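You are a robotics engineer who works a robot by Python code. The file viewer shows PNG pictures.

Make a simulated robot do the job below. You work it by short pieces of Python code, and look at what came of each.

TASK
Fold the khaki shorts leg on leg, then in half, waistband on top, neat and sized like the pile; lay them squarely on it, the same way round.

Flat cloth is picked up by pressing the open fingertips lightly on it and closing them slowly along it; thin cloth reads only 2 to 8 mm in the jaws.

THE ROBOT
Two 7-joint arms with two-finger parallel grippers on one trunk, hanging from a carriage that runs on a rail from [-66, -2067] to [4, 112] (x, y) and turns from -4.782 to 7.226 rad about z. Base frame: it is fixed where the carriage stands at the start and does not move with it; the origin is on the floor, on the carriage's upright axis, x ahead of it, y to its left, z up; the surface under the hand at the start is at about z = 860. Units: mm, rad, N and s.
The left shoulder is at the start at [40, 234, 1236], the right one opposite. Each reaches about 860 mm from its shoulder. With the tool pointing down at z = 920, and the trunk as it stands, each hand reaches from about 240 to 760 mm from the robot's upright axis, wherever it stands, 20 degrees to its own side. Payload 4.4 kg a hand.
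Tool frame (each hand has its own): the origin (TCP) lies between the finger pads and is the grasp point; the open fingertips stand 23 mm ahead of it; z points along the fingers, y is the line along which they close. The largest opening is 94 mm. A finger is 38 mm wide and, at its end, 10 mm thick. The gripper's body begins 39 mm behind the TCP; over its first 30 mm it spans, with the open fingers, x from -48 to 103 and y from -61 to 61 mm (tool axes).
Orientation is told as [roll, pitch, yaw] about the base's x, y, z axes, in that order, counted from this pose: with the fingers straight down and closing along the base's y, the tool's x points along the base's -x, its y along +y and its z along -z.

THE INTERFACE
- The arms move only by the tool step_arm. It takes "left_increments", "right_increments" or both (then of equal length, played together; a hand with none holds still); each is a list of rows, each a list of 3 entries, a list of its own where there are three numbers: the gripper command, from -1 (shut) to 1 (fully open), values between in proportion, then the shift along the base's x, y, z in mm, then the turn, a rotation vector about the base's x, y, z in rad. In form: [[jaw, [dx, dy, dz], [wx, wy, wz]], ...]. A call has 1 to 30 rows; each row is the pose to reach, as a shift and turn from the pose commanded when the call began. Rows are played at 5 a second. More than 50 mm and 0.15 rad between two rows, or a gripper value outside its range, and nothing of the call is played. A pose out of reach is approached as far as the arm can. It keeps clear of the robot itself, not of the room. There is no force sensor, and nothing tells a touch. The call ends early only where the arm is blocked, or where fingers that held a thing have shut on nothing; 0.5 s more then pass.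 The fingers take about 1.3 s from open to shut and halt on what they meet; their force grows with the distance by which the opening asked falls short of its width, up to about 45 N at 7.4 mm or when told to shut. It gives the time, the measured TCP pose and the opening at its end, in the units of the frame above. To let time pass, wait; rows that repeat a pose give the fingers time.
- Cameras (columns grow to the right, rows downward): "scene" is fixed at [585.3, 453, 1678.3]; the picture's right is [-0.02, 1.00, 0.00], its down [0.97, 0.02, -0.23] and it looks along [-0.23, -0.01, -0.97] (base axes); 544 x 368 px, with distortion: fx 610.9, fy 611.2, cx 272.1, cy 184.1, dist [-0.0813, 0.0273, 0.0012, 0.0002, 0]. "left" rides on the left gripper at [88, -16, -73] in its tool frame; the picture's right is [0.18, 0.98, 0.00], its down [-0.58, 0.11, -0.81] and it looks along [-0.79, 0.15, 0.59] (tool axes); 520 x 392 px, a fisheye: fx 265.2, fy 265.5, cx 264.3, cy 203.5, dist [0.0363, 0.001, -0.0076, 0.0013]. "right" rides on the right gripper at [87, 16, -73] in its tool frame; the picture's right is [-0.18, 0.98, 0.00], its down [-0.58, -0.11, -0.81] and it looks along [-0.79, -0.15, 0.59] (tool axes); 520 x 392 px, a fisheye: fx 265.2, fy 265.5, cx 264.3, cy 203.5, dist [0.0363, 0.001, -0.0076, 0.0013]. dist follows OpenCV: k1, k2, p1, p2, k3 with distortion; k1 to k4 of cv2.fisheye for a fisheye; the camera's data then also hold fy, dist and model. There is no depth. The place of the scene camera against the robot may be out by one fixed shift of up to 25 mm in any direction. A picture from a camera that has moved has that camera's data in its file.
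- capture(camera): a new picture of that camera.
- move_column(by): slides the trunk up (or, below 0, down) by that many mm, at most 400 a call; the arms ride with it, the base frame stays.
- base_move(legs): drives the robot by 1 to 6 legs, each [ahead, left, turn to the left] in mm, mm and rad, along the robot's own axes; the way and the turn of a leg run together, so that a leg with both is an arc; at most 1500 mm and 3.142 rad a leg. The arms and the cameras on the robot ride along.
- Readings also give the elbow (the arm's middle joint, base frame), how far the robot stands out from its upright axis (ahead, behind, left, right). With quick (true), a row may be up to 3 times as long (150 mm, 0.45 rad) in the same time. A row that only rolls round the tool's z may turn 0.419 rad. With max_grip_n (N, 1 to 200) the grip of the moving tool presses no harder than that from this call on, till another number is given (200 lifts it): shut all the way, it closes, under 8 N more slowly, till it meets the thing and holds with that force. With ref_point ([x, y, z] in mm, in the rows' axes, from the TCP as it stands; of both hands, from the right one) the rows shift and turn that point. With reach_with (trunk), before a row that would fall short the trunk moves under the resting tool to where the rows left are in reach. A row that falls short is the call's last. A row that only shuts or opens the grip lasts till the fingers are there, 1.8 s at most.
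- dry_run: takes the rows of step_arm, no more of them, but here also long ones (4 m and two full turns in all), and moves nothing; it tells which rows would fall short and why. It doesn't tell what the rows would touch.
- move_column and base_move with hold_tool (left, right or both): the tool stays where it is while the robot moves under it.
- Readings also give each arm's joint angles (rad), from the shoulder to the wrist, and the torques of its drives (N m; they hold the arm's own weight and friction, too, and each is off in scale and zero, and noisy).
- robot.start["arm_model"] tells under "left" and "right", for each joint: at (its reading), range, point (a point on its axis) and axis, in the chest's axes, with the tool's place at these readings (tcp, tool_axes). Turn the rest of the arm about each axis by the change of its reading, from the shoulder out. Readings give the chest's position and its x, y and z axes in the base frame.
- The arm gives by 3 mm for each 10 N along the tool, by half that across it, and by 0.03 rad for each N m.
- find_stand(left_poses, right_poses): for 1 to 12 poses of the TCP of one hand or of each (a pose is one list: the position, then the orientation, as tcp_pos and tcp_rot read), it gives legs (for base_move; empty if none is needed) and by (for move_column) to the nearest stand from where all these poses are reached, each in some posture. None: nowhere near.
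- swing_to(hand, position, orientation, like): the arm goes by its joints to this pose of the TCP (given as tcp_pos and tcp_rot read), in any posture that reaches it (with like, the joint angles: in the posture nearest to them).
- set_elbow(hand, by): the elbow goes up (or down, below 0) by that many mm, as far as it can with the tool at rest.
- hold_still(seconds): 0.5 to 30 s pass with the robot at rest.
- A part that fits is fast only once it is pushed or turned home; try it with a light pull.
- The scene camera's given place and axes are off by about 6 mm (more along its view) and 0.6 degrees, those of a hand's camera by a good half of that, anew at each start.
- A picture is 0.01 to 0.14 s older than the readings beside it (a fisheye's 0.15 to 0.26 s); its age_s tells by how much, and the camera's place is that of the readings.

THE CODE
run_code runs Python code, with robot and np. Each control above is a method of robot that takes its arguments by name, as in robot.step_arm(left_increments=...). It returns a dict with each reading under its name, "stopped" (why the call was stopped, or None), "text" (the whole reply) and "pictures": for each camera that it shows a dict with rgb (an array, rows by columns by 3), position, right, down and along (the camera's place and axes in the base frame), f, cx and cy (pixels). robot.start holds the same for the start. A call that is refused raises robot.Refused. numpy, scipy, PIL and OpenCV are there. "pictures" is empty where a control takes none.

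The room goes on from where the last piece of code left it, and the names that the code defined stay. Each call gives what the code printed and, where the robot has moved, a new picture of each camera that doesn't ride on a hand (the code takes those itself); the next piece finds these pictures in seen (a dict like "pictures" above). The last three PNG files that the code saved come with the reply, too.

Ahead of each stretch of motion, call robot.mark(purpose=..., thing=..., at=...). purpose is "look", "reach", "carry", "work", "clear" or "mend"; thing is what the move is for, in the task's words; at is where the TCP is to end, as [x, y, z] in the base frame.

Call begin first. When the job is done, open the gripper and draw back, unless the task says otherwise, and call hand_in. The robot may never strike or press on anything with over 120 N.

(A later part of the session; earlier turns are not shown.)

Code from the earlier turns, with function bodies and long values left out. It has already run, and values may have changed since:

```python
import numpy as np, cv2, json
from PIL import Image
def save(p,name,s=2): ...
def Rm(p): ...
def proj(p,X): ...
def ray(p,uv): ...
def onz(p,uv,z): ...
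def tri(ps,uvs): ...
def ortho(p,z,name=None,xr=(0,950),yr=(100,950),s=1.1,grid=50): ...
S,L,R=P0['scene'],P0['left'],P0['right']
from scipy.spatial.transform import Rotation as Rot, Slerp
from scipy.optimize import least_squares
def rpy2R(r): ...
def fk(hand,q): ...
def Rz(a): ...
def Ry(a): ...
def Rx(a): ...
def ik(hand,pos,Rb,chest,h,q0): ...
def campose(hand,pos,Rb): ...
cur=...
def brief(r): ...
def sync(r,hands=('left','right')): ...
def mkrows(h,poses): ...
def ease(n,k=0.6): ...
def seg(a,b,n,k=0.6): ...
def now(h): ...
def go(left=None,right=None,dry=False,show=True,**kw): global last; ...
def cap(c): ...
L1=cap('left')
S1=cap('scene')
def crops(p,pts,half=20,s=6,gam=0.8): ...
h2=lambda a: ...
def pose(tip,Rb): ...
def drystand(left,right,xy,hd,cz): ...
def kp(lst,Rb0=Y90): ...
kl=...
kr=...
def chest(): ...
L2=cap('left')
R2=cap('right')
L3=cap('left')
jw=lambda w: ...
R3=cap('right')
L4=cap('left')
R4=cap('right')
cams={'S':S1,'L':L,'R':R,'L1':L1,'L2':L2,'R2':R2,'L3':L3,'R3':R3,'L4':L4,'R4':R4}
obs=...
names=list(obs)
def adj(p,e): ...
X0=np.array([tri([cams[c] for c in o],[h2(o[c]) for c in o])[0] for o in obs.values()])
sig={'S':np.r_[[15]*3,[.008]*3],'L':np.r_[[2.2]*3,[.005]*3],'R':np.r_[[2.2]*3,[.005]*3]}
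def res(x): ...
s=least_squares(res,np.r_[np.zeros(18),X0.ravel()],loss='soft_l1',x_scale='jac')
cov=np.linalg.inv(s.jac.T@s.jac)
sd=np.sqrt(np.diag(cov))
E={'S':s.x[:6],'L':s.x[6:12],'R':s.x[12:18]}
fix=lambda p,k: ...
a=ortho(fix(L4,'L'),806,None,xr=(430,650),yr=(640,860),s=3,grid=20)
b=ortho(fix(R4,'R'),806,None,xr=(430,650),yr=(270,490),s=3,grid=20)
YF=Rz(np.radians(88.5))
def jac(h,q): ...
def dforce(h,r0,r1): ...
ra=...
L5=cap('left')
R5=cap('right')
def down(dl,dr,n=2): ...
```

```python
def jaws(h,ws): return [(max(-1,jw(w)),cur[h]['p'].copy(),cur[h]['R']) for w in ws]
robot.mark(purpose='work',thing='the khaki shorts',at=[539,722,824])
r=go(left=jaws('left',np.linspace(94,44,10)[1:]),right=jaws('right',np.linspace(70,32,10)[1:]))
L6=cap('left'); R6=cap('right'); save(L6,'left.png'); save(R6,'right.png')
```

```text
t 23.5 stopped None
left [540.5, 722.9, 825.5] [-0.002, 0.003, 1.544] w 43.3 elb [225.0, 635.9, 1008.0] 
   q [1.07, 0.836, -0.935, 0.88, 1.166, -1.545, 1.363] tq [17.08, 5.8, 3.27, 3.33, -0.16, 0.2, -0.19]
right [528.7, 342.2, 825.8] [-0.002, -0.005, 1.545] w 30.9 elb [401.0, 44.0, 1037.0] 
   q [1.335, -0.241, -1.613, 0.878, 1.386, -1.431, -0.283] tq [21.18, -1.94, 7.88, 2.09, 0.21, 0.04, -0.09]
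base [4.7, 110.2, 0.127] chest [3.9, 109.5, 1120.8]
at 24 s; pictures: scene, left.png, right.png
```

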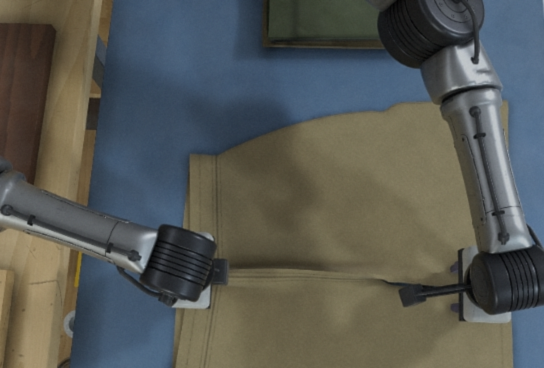

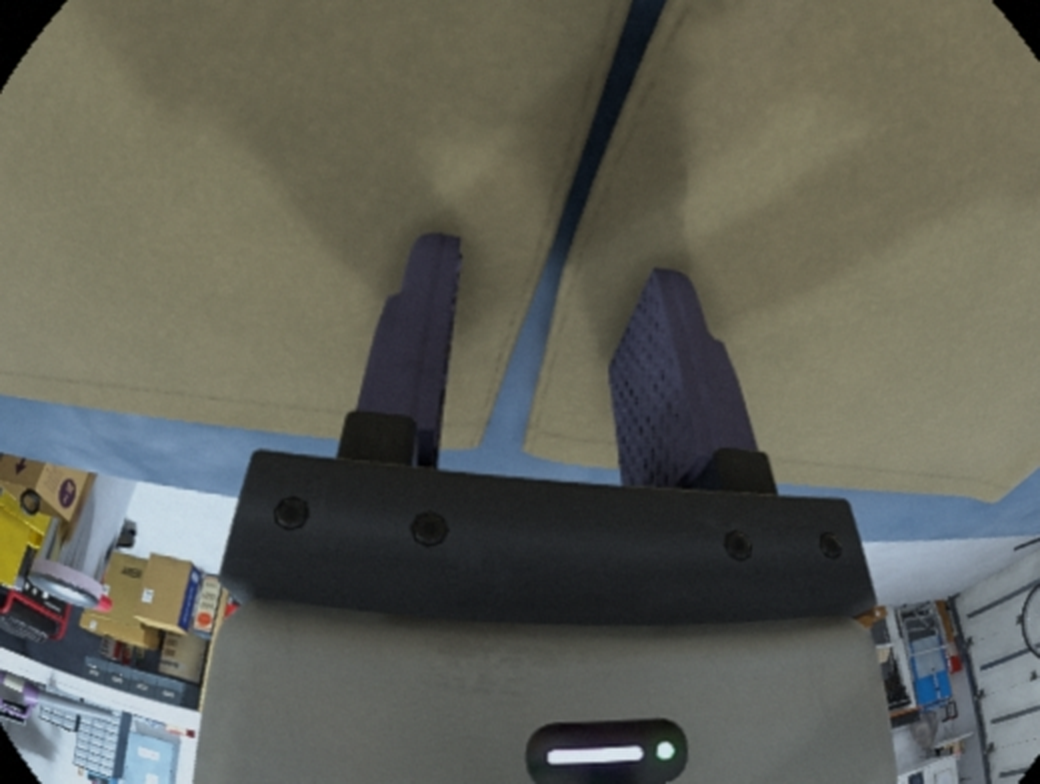

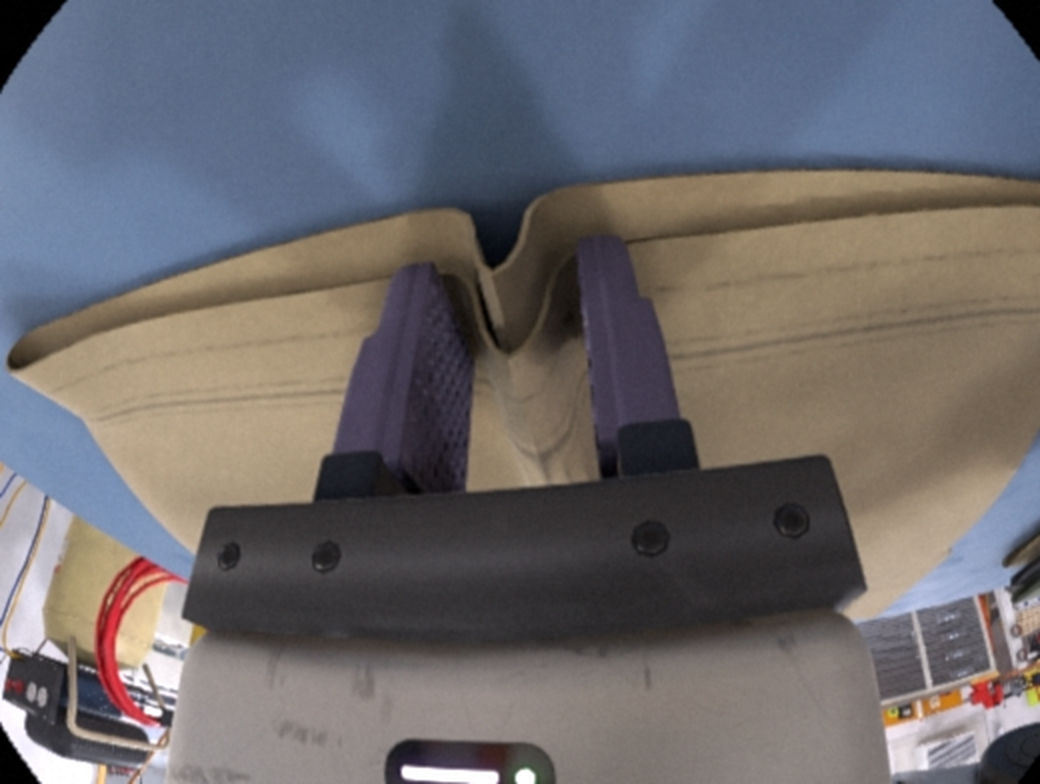

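```python
r=go(left=jaws('left',[39,34,29,24,19,14,8,0,0,0]),right=jaws('right',[28,25,22,19,16,13,8,0,0,0]))
L7=cap('left'); R7=cap('right'); save(L7,'left.png'); save(R7,'right.png')
```

```text
t 27.5 stopped None
left [540.0, 723.0, 826.6] [-0.002, -0.002, 1.546] w 2.2 elb [224.0, 637.0, 1008.0] 
   q [1.068, 0.838, -0.934, 0.89, 1.162, -1.548, 1.372] tq [15.47, 4.28, 2.61, 2.76, -0.14, 0.49, -0.24]
right [528.6, 342.4, 826.0] [-0.002, 0.0, 1.548] w 5.3 elb [399.9, 44.0, 1037.0] 
   q [1.335, -0.243, -1.613, 0.876, 1.384, -1.436, -0.286] tq [21.39, -1.47, 7.91, 1.25, 0.18, -0.28, -0.28]
base [4.7, 110.2, 0.127] chest [3.9, 109.9, 1120.8]
at 28 s; pictures: scene, left.png, right.png
```

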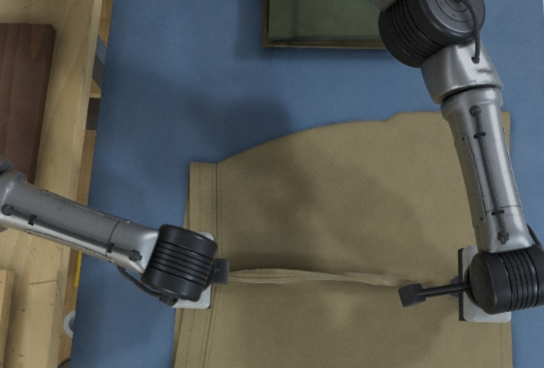

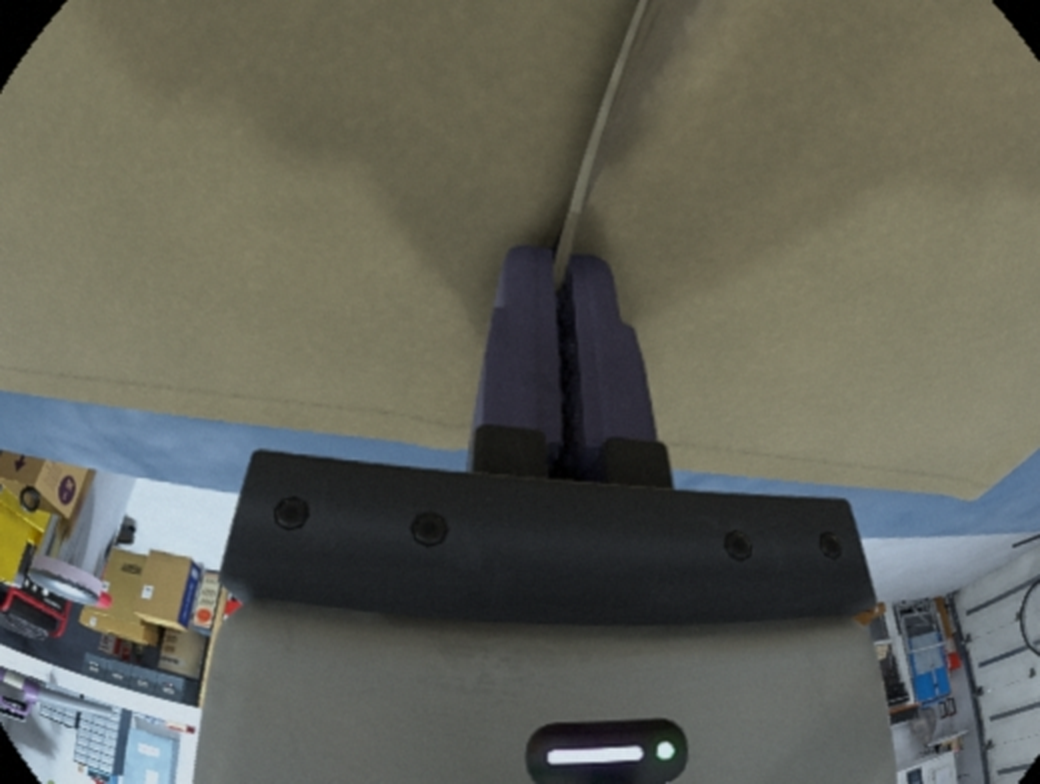

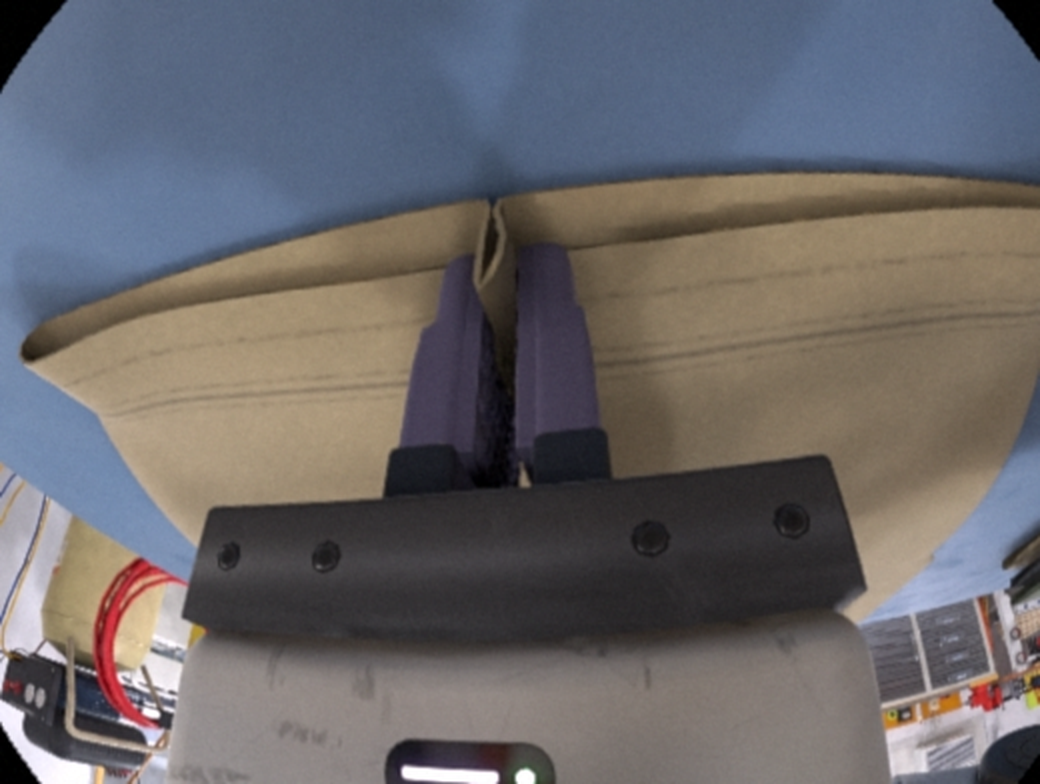

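```python
def zoom(p,box,s,name,gam=0.7):
    u0,v0,u1,v1=box; a=p['rgb'][v0:v1,u0:u1].astype(float)/255; a=a**gam; a=(a-a.min())/(a.max()-a.min())
    Image.fromarray((a*255).astype(np.uint8)).resize(((u1-u0)*s,(v1-v0)*s),Image.BICUBIC).save(name)
def capavg(c,n=6):
    ps=[cap(c) for i in range(n)]; p=dict(ps[0]); p['rgb']=np.mean([q['rgb'] for q in ps],0).round().astype(np.uint8); return p
L7=capavg('left'); S7=capavg('scene')
zoom(L7,(220,0,380,200),5,'z.png'); zoom(S7,(300,235,520,335),6,'z2.png')
```

```text
at 28 s; pictures: z.png, z2.png
```

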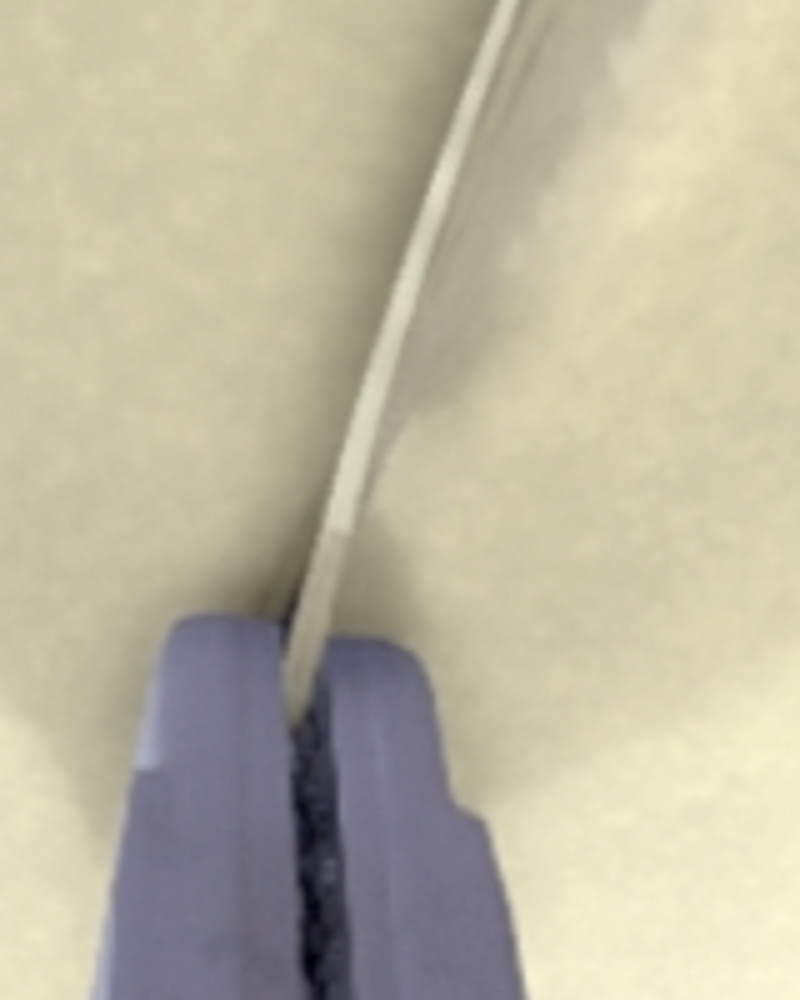

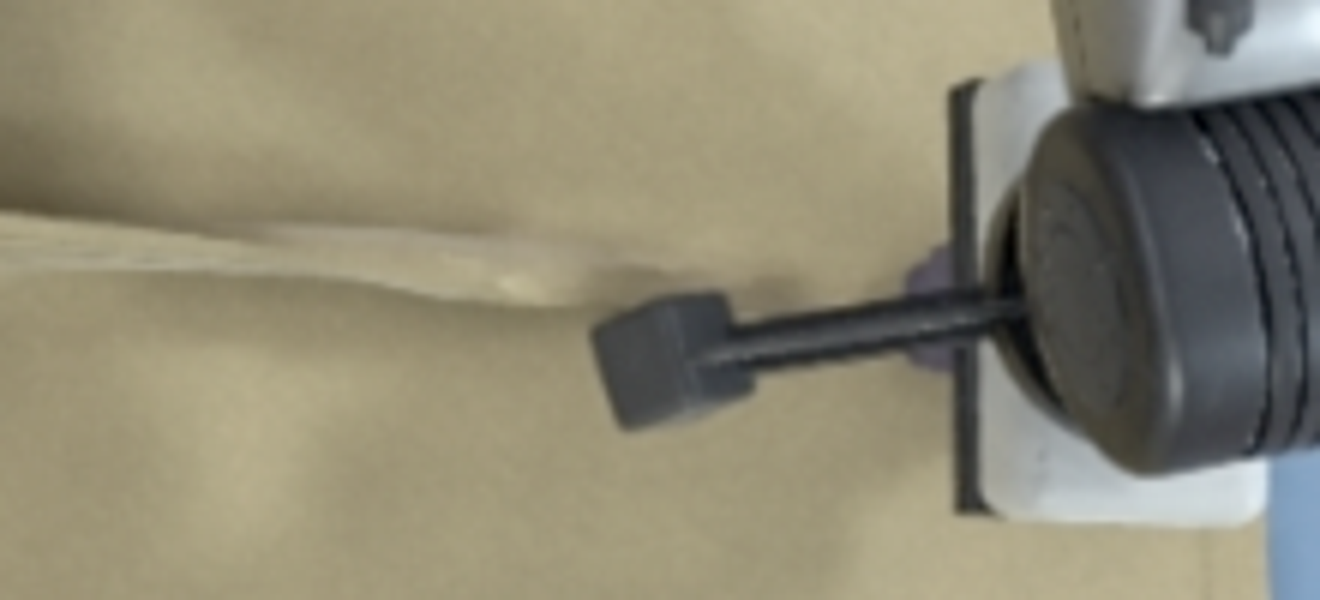

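```python
robot.mark(purpose='work',thing='the khaki shorts',at=[539,723,872])
r=go(left=seg(now('left'),(-1,np.array([539.5,723,872.]),YF),7,1),right=seg(now('right'),(-1,np.array([528.5,340,882.]),YF),7,1))
L8=capavg('left',4); R8=capavg('right',4); S8=capavg('scene',4); save(L8,'left.png'); save(R8,'right.png'); zoom(S8,(160,180,540,368),3,'z2.png')
```

```text
t 29.4 stopped None
left [539.3, 723.5, 871.9] [-0.002, 0.004, 1.546] w 2.2 elb [222.0, 644.0, 1024.0] 
   q [1.122, 0.866, -0.915, 0.941, 1.166, -1.639, 1.388] tq [18.91, 6.03, 4.51, 4.17, -0.15, 0.08, -0.14]
right [528.3, 341.2, 882.0] [0.0, 0.005, 1.546] w 5.3 elb [410.0, 38.0, 1069.0] 
   q [1.429, -0.223, -1.583, 0.942, 1.445, -1.51, -0.251] tq [25.04, -2.04, 9.35, 1.4, 0.15, -0.08, -0.14]
base [4.7, 110.2, 0.127] chest [3.3, 109.2, 1120.1]
at 30 s; pictures: scene, left.png, right.png, z2.png
```

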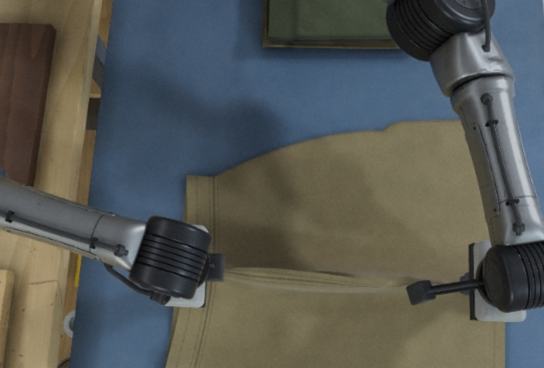

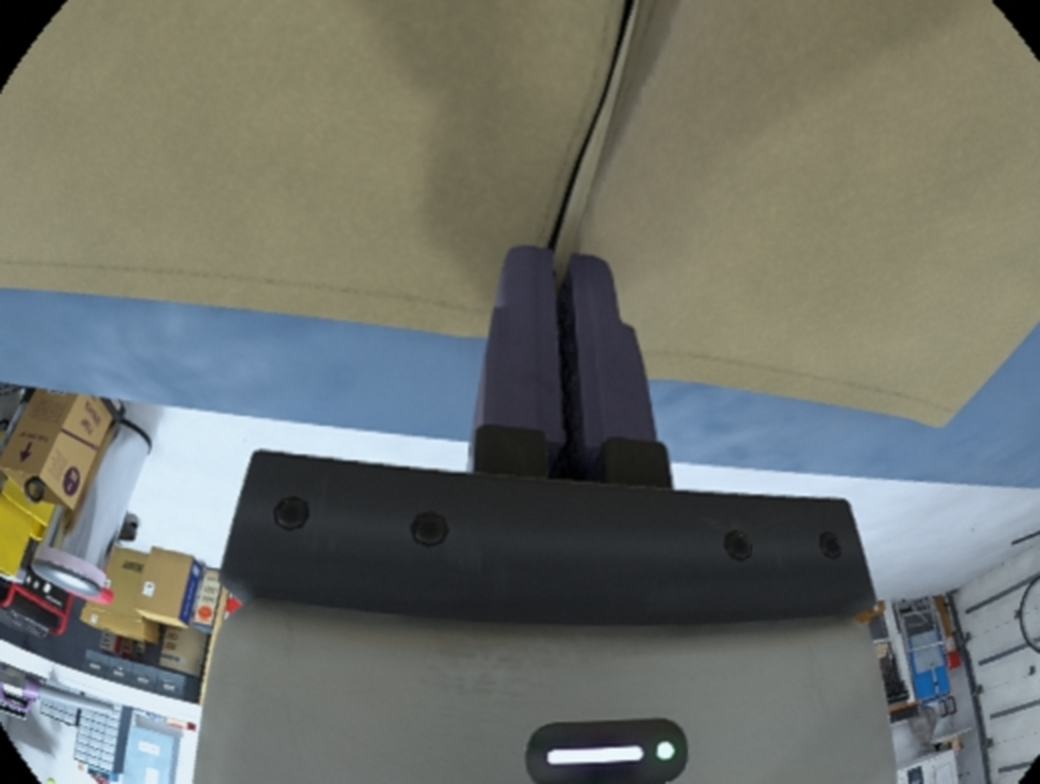

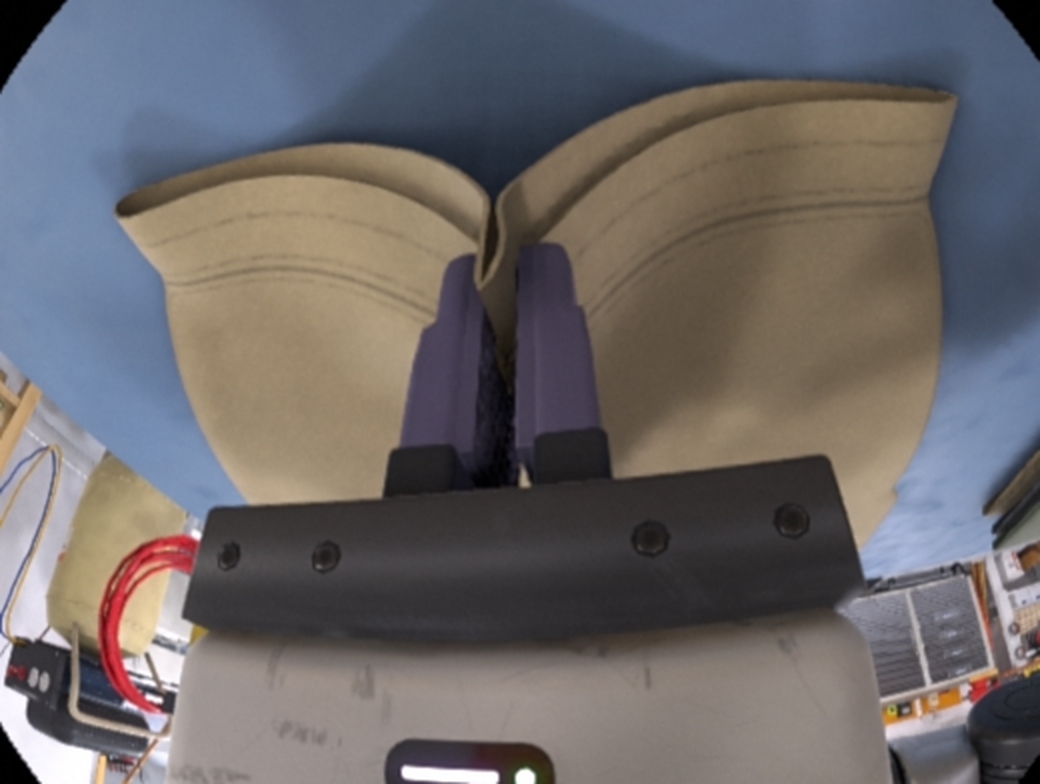

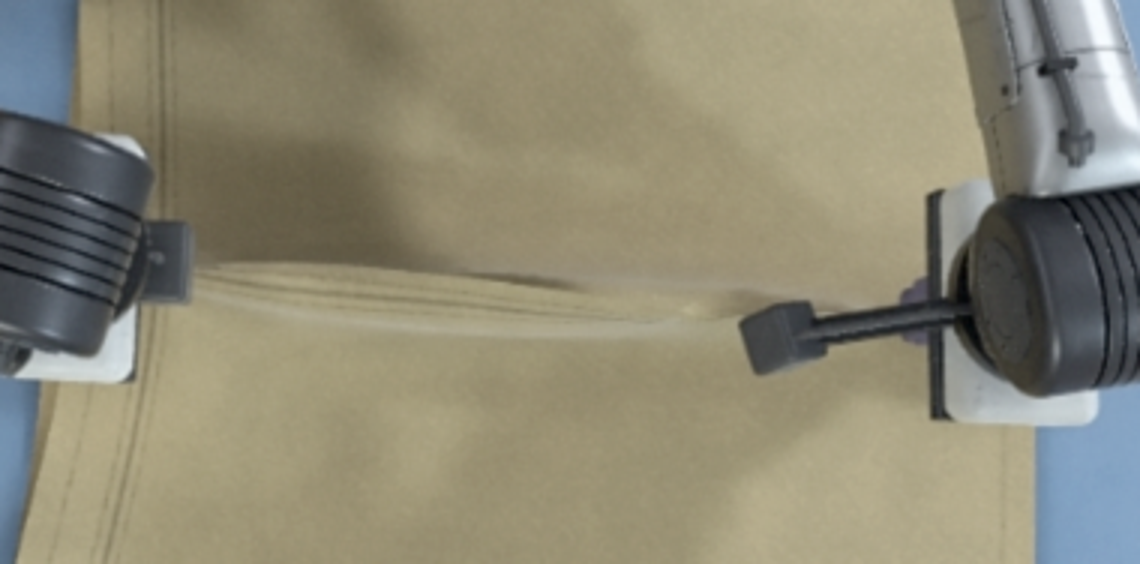

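```python
def onplane(p,uv,ax,val):
    v=ray(p,uv); t=(val-p['position'][ax])/v[:,ax]; return p['position']+v*t[:,None]
p=fix(L8,'L')
a=L8['rgb'].astype(float); m=(a[...,0]-a[...,2])
pts=[]
for u in list(range(20,240,20))+[238]+list(range(328,470,20)):
    col=m[130:225,u]; i=np.argmax(col<0); pts.append((u,130+i-1+col[i-1]/(col[i-1]-col[i])))
print(onplane(p,pts,1,790).round())
print('hem seen at L5'); p5=fix(L5,'L'); print(onz(p5,h2([(100,382),(380,418),(408,416),(598,436),(690,452),(900,468)]),803).round())
e=[(628,5),(612,60),(596,110),(578,160),(562,205),(550,245)]
for x in (536,540,544): print(x,onplane(p,h2(e),0,x).round().tolist())
zoom(L8,(200,0,380,210),5,'z.png')
```

```text
[[780. 790. 782.]
 [749. 790. 784.]
 [722. 790. 785.]
 [698. 790. 786.]
 [676. 790. 787.]
 [655. 790. 789.]
 [636. 790. 789.]
 [618. 790. 790.]
 [600. 790. 791.]
 [583. 790. 792.]
 [566. 790. 793.]
 [552. 790. 793.]
 [476. 790. 805.]
 [457. 790. 804.]
 [437. 790. 804.]
 [416. 790. 805.]
 [393. 790. 806.]
 [367. 790. 807.]
 [339. 790. 808.]
 [307. 790. 812.]]
hem seen at L5
[[697. 781. 803.]
 [583. 784. 803.]
 [573. 782. 803.]
 [506. 783. 803.]
 [468. 788. 803.]
 [353. 789. 803.]]
536 [[536.0, 648.0, 850.0], [536.0, 659.0, 848.0], [536.0, 670.0, 845.0], [536.0, 685.0, 839.0], [536.0, 701.0, 832.0], [536.0, 716.0, 828.0]]
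540 [[540.0, 645.0, 870.0], [540.0, 653.0, 869.0], [540.0, 662.0, 867.0], [540.0, 674.0, 862.0], [540.0, 686.0, 857.0], [540.0, 698.0, 854.0]]
544 [[544.0, 642.0, 891.0], [544.0, 648.0, 890.0], [544.0, 654.0, 888.0], [544.0, 663.0, 885.0], [544.0, 672.0, 881.0], [544.0, 680.0, 879.0]]
at 30 s; pictures: z.png
```

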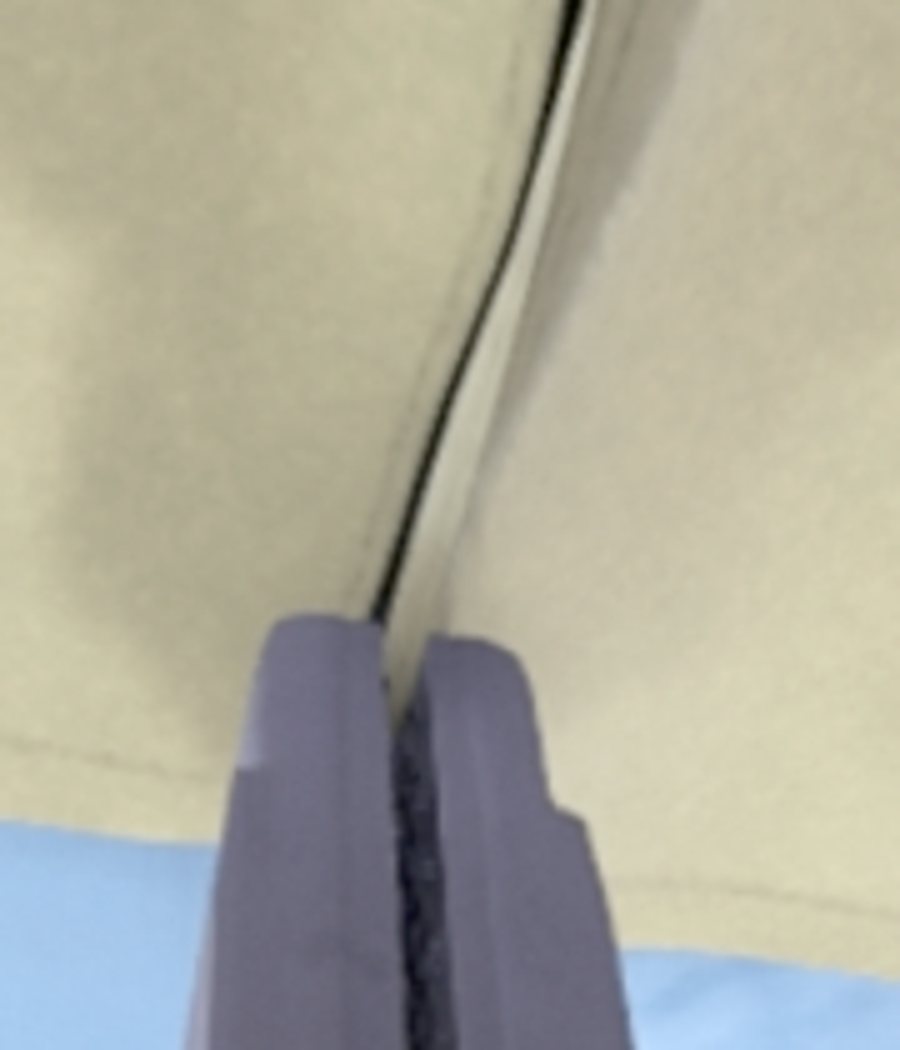

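```python
robot.mark(purpose='mend',thing='the khaki shorts',at=[540,692,824])
a=(-1,np.array([537,723,852.]),YF)
path=seg(now('left'),a,4,1)+[(jw(w),np.array([537,723,852.]),YF) for w in (14,28,44)]+seg((jw(44),a[1],YF),(jw(76),np.array([539,694,856.]),YF),5,1)
r=go(left=path)
L9=capavg('left',4); S9=capavg('scene',4); save(L9,'left.png'); zoom(S9,(160,180,540,368),3,'z2.png')
```

```text
t 33.0 stopped None
left [539.4, 694.5, 855.9] [-0.002, 0.0, 1.546] w 76.2 elb [216.0, 645.0, 1014.0] 
   q [1.077, 0.873, -0.934, 1.044, 1.18, -1.616, 1.482] tq [18.4, 5.27, 5.19, 3.7, -0.02, 0.04, -0.28]
right [528.2, 341.2, 881.7] [0.0, 0.005, 1.548] w 5.3 elb [410.0, 38.0, 1070.0] 
   q [1.426, -0.223, -1.585, 0.941, 1.443, -1.508, -0.253] tq [25.12, -1.24, 9.93, 1.85, 0.28, 0.06, -0.32]
base [4.7, 110.2, 0.127] chest [3.4, 109.2, 1121.4]
at 33 s; pictures: scene, left.png, z2.png
```

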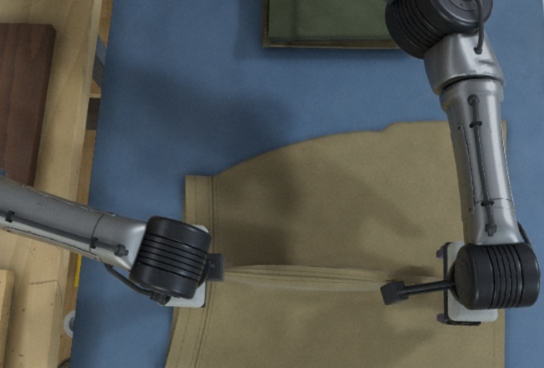

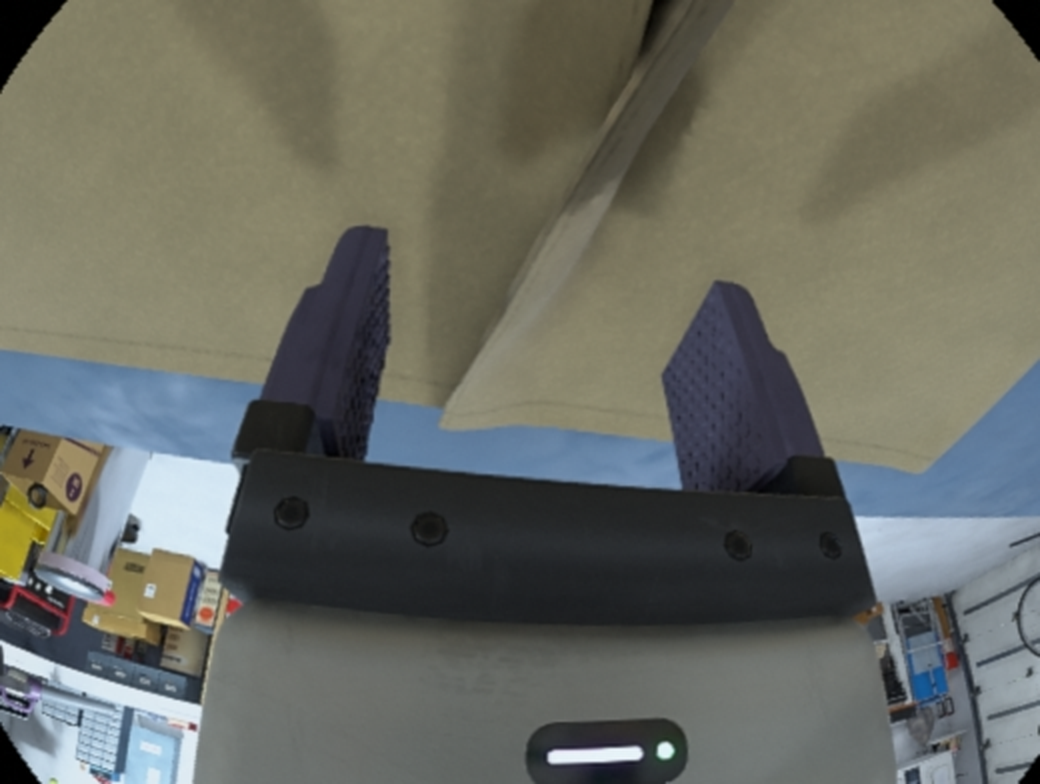

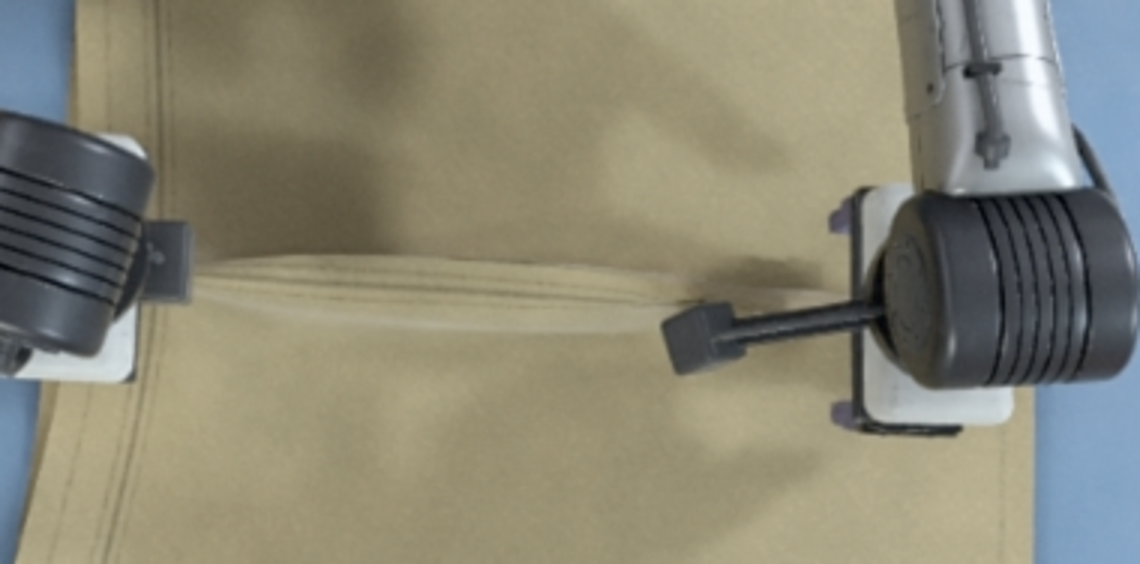

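```python
p=fix(L9,'L')
print(onz(p,h2([(697,70),(645,175),(560,275),(490,380)]),803).round())
r=go(left=seg(now('left'),(jw(72),np.array([542,690,823.]),YF),6,1))
L10=capavg('left',4)
r=go(left=jaws('left',np.linspace(72,40,8)[1:]))
L11=capavg('left',4); save(L10,'left.png'); save(L11,'left2.png')
```

```text
[[511. 635. 803.]
 [515. 666. 803.]
 [530. 704. 803.]
 [545. 757. 803.]]
t 34.9 stopped None
left [542.9, 691.2, 825.4] [-0.002, 0.0, 1.545] w 72.0 elb [220.0, 637.0, 1002.0] 
   q [1.04, 0.841, -0.934, 1.0, 1.162, -1.562, 1.47] tq [16.5, 4.38, 3.44, 3.31, 0.01, 0.23, -0.22]
right [528.7, 341.7, 881.8] [0.0, 0.005, 1.548] w 5.3 elb [410.0, 38.0, 1069.0] 
   q [1.426, -0.223, -1.585, 0.941, 1.443, -1.508, -0.253] tq [25.31, -1.34, 10.55, 1.73, 0.29, -0.06, -0.32]
base [4.7, 110.2, 0.127] chest [3.7, 109.7, 1121.5]
t 38.2 stopped None
left [542.3, 690.4, 825.5] [-0.003, -0.002, 1.541] w 39.3 elb [219.0, 638.0, 1001.0] 
   q [1.037, 0.845, -0.932, 1.009, 1.162, -1.562, 1.468] tq [16.45, 5.6, 3.57, 3.39, 0.05, 0.1, -0.23]
right [528.6, 341.5, 881.9] [0.0, 0.005, 1.548] w 5.3 elb [410.0, 38.0, 1070.0] 
   q [1.426, -0.223, -1.585, 0.942, 1.445, -1.508, -0.253] tq [26.06, -2.14, 10.19, 2.68, 0.24, 0.11, -0.3]
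base [4.7, 110.3, 0.127] chest [3.6, 109.5, 1121.4]
at 38 s; pictures: scene, left.png, left2.png
```

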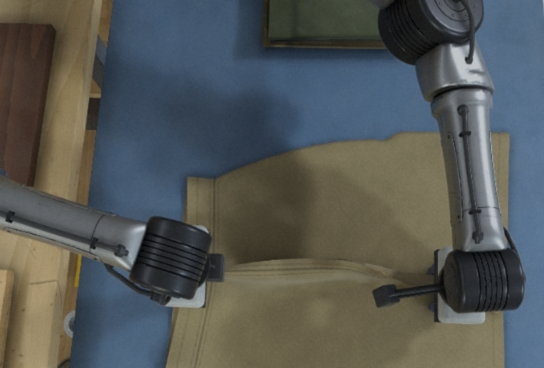

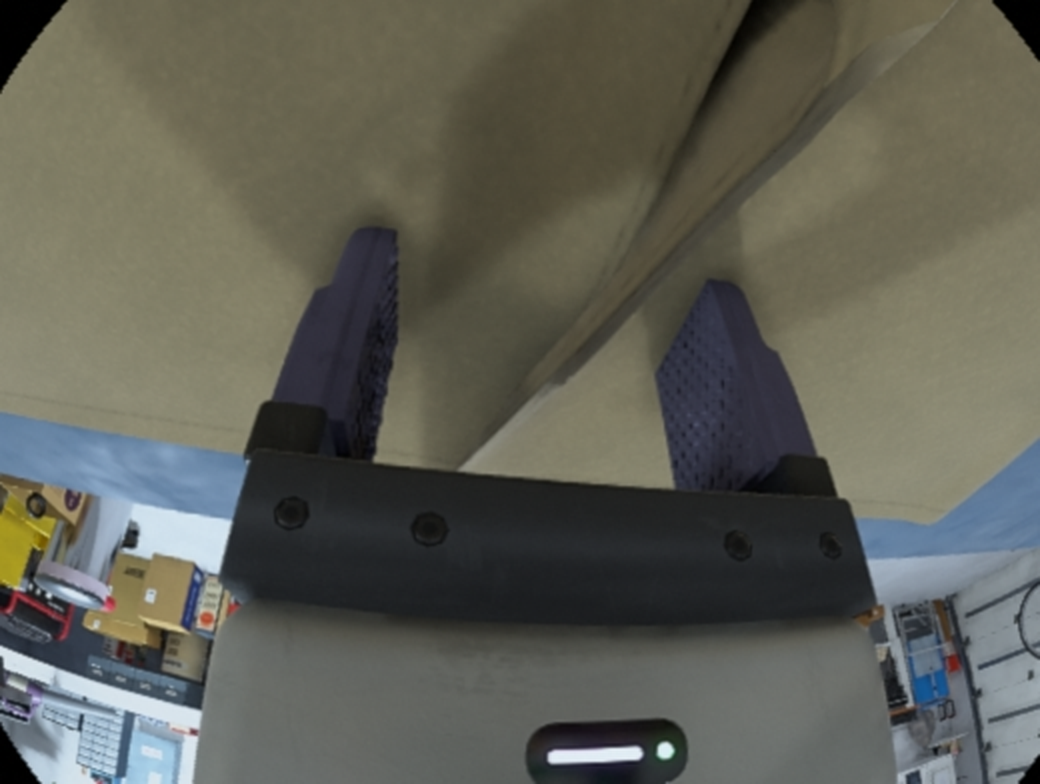

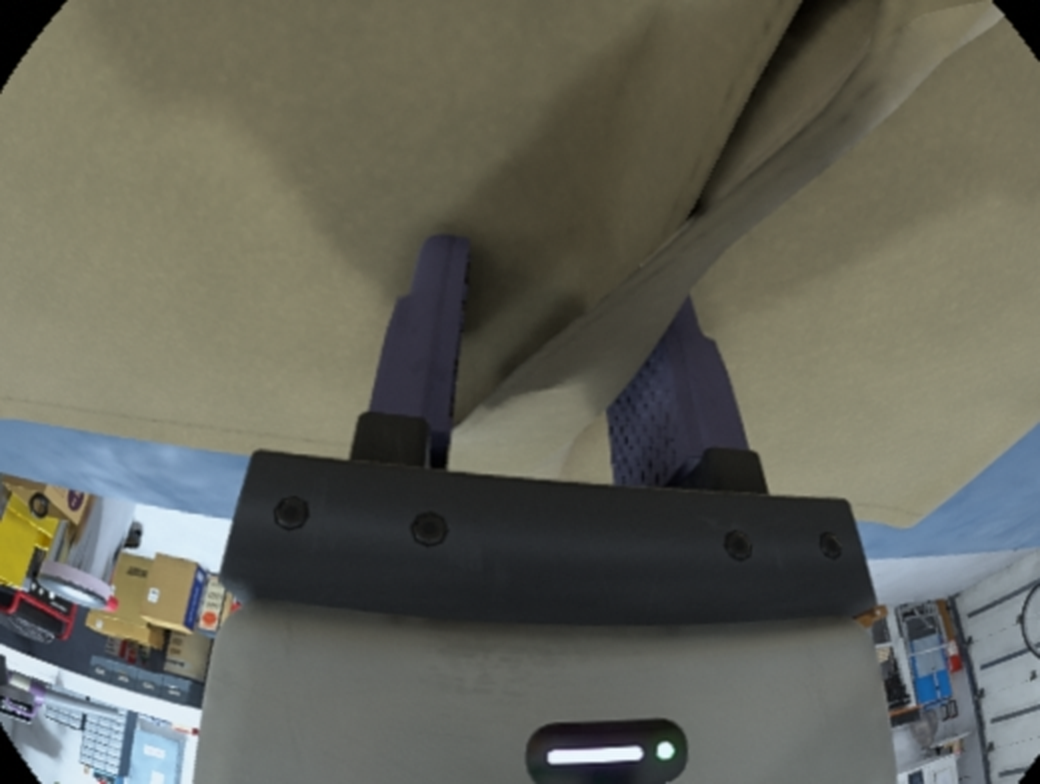

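```python
zoom(L11,(180,0,460,250),4,'z.png')
r=go(left=jaws('left',[36,32,28,24,20]))
L12=capavg('left',4); zoom(L12,(180,0,460,250),4,'z2.png')
```

```text
t 40.7 stopped None
left [542.7, 690.7, 825.3] [-0.003, -0.002, 1.543] w 19.9 elb [220.0, 637.0, 1001.0] 
   q [1.038, 0.841, -0.932, 1.004, 1.161, -1.562, 1.468] tq [16.24, 4.6, 3.24, 2.89, -0.13, 0.34, -0.19]
right [528.4, 341.4, 881.8] [0.0, 0.005, 1.548] w 5.3 elb [410.0, 38.0, 1070.0] 
   q [1.426, -0.223, -1.585, 0.942, 1.443, -1.508, -0.253] tq [24.9, -1.51, 10.62, 1.69, 0.15, 0.0, -0.15]
base [4.7, 110.2, 0.127] chest [3.5, 109.4, 1121.5]
at 41 s; pictures: scene, z.png, z2.png
```

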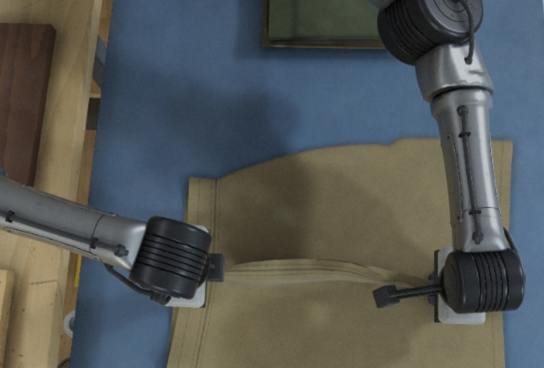

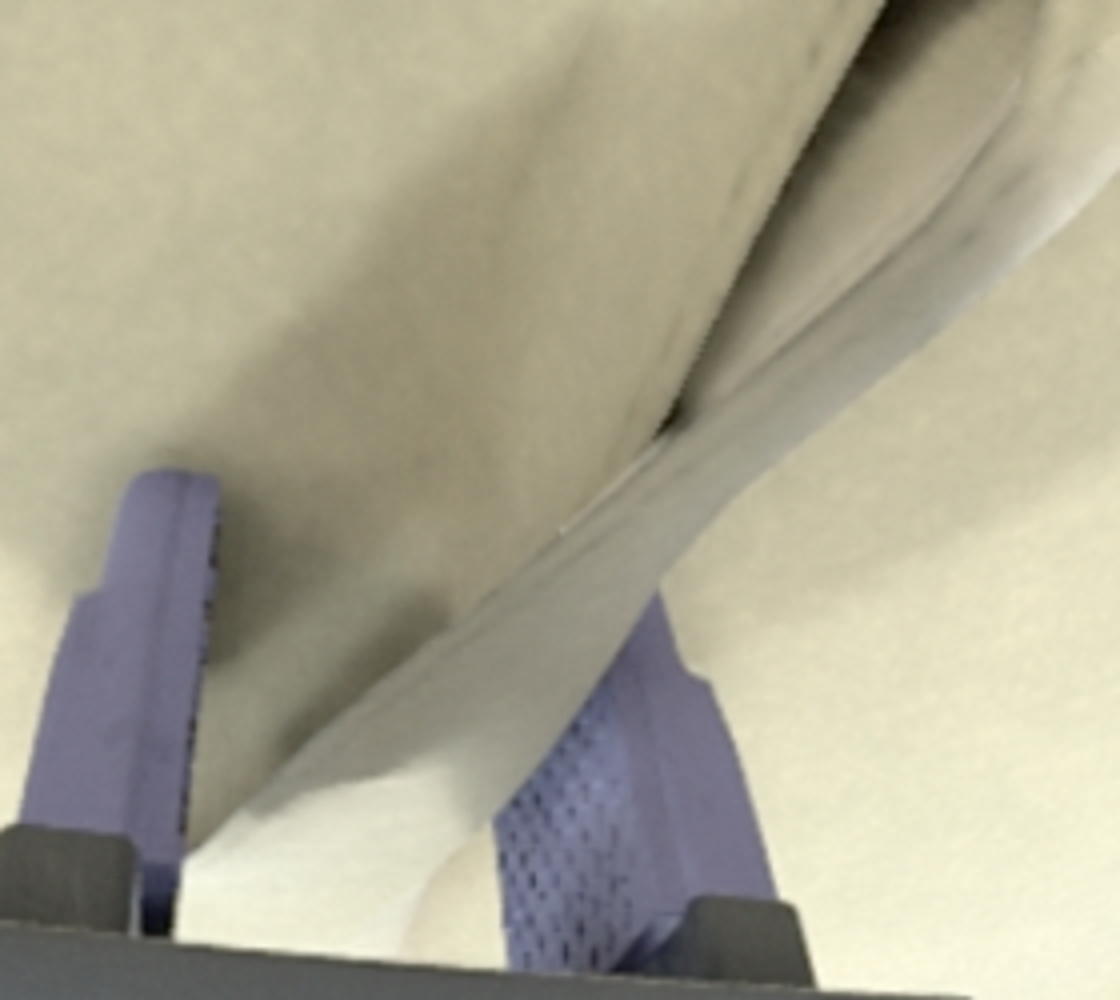

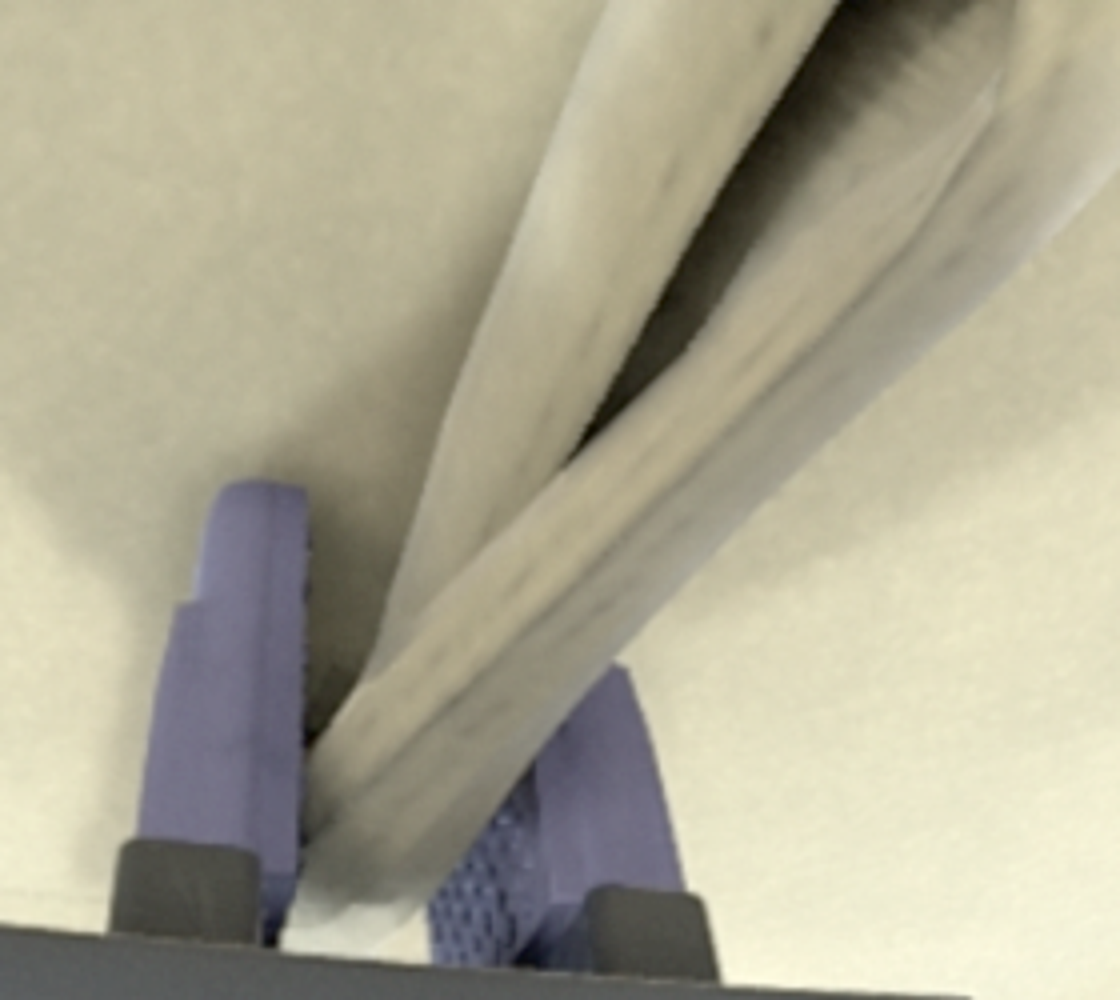

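```python
r=go(left=jaws('left',[16,12,0,0,0]))
L13=capavg('left',4); zoom(L13,(180,0,460,250),4,'z2.png')
```

```text
t 42.7 stopped None
left [542.2, 690.5, 825.6] [-0.002, 0.0, 1.545] w 5.7 elb [219.0, 637.0, 1001.0] 
   q [1.037, 0.843, -0.93, 1.005, 1.162, -1.566, 1.47] tq [16.26, 5.16, 3.54, 3.45, -0.11, 0.18, -0.18]
right [528.5, 341.4, 881.9] [0.0, 0.005, 1.548] w 5.3 elb [410.0, 38.0, 1070.0] 
   q [1.426, -0.223, -1.585, 0.942, 1.445, -1.508, -0.253] tq [25.38, -1.79, 10.73, 1.84, 0.24, 0.0, -0.18]
base [4.7, 110.2, 0.127] chest [3.6, 109.4, 1121.4]
at 43 s; pictures: scene, z2.png
```

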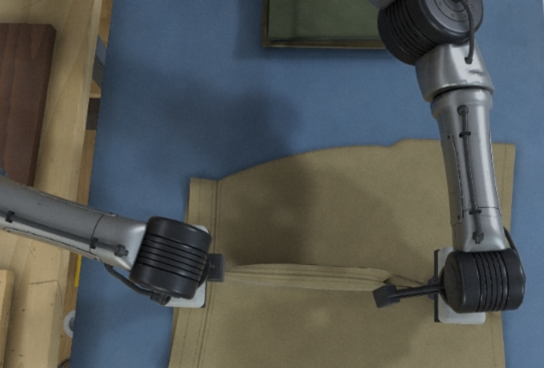

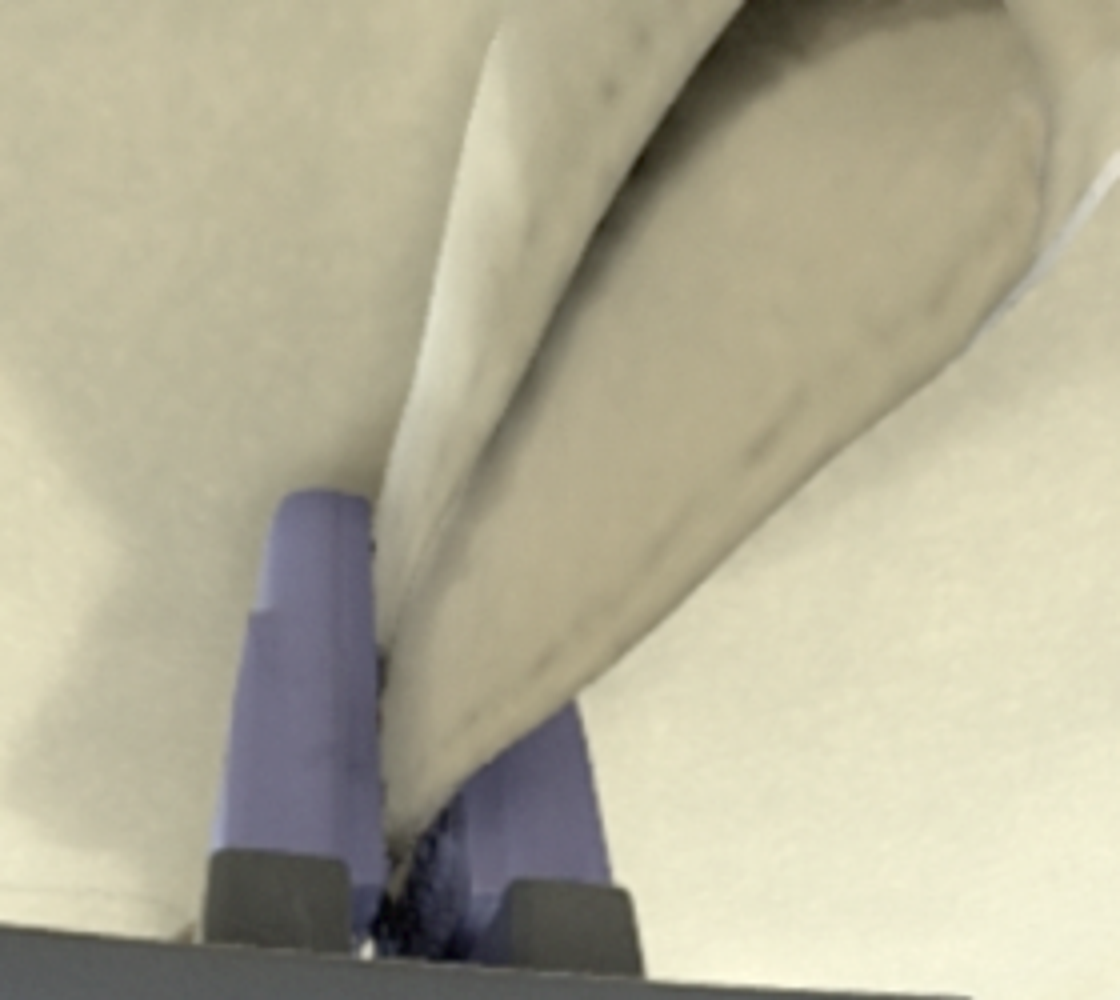

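```python
from scipy.interpolate import PchipInterpolator, CubicSpline
def curve(K,n,k=0.8,w=None):
    K=np.array(K,float); d=np.r_[0,np.cumsum(np.linalg.norm(np.diff(K[:,:3],axis=0),axis=1))]
    f=PchipInterpolator(d/d[-1],K); return f(ease(n,k))
def two(row,j=-1):
    x,y,z,phi,t=row; Rb=Ry(t)@YF
    return (j,pose((x,y,z),Rb),Rb),(j,pose((x-13.7+53*np.sin(phi),y-349.5,z+53*np.cos(phi)),Rb),Rb)
K1=[(542,690,800,0,0),(530,688,870,0,0),(485,684,955,0,0),(410,678,1020,0,0),(320,671,1056,0,0),(215,665,1062,0,0)]
up=[two(r_) for r_ in curve(K1,24)]
K2=[(215,665,1062,0,0),(238,665,1040,0.02,0.02),(300,665,1002,.15,.08),(345,665,955,.3,.16),(390,665,905,.6,.27),(435,665,857,.95,.38),(465,665,826,1.25,.44)]
dn=[two(r_) for r_ in curve(K2,22)]
allp=up[1::2]+dn[1::2]
go([a for a,b in allp],[b for a,b in allp],dry=True)
```

```text
every row is in reach
at 43 s; pictures: scene
```

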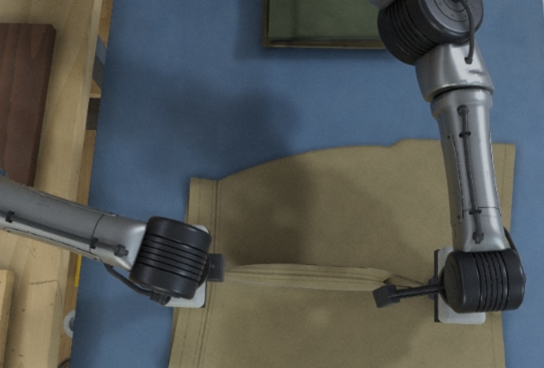

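```python
robot.mark(purpose='work',thing='the khaki shorts, leg on leg',at=[215,665,1085])
r=go([a for a,b in up],[b for a,b in up])
L14=capavg('left',3); R14=capavg('right',3); S14=capavg('scene',3); save(L14,'left.png'); save(R14,'right.png'); save(S14,'scene.png')
```

```text
t 48.0 stopped None
left [215.0, 664.9, 1084.4] [-0.002, 0.002, 1.543] w 4.8 elb [-102.0, 700.0, 1174.0] 
   q [1.175, 1.864, -0.88, 2.129, 1.836, -1.77, 1.749] tq [3.07, 5.38, 6.31, -1.39, -0.18, -0.02, -0.19]
right [200.9, 316.3, 1137.7] [-0.002, 0.0, 1.548] w 5.3 elb [379.0, 45.0, 1265.0] 
   q [1.96, -0.255, -1.3, 1.796, 1.974, -1.641, 0.693] tq [16.07, 6.0, 11.67, -1.62, 0.24, 0.09, -0.21]
base [4.7, 110.2, 0.127] chest [3.3, 109.0, 1122.5]
at 49 s; pictures: scene, left.png, right.png, scene.png
```

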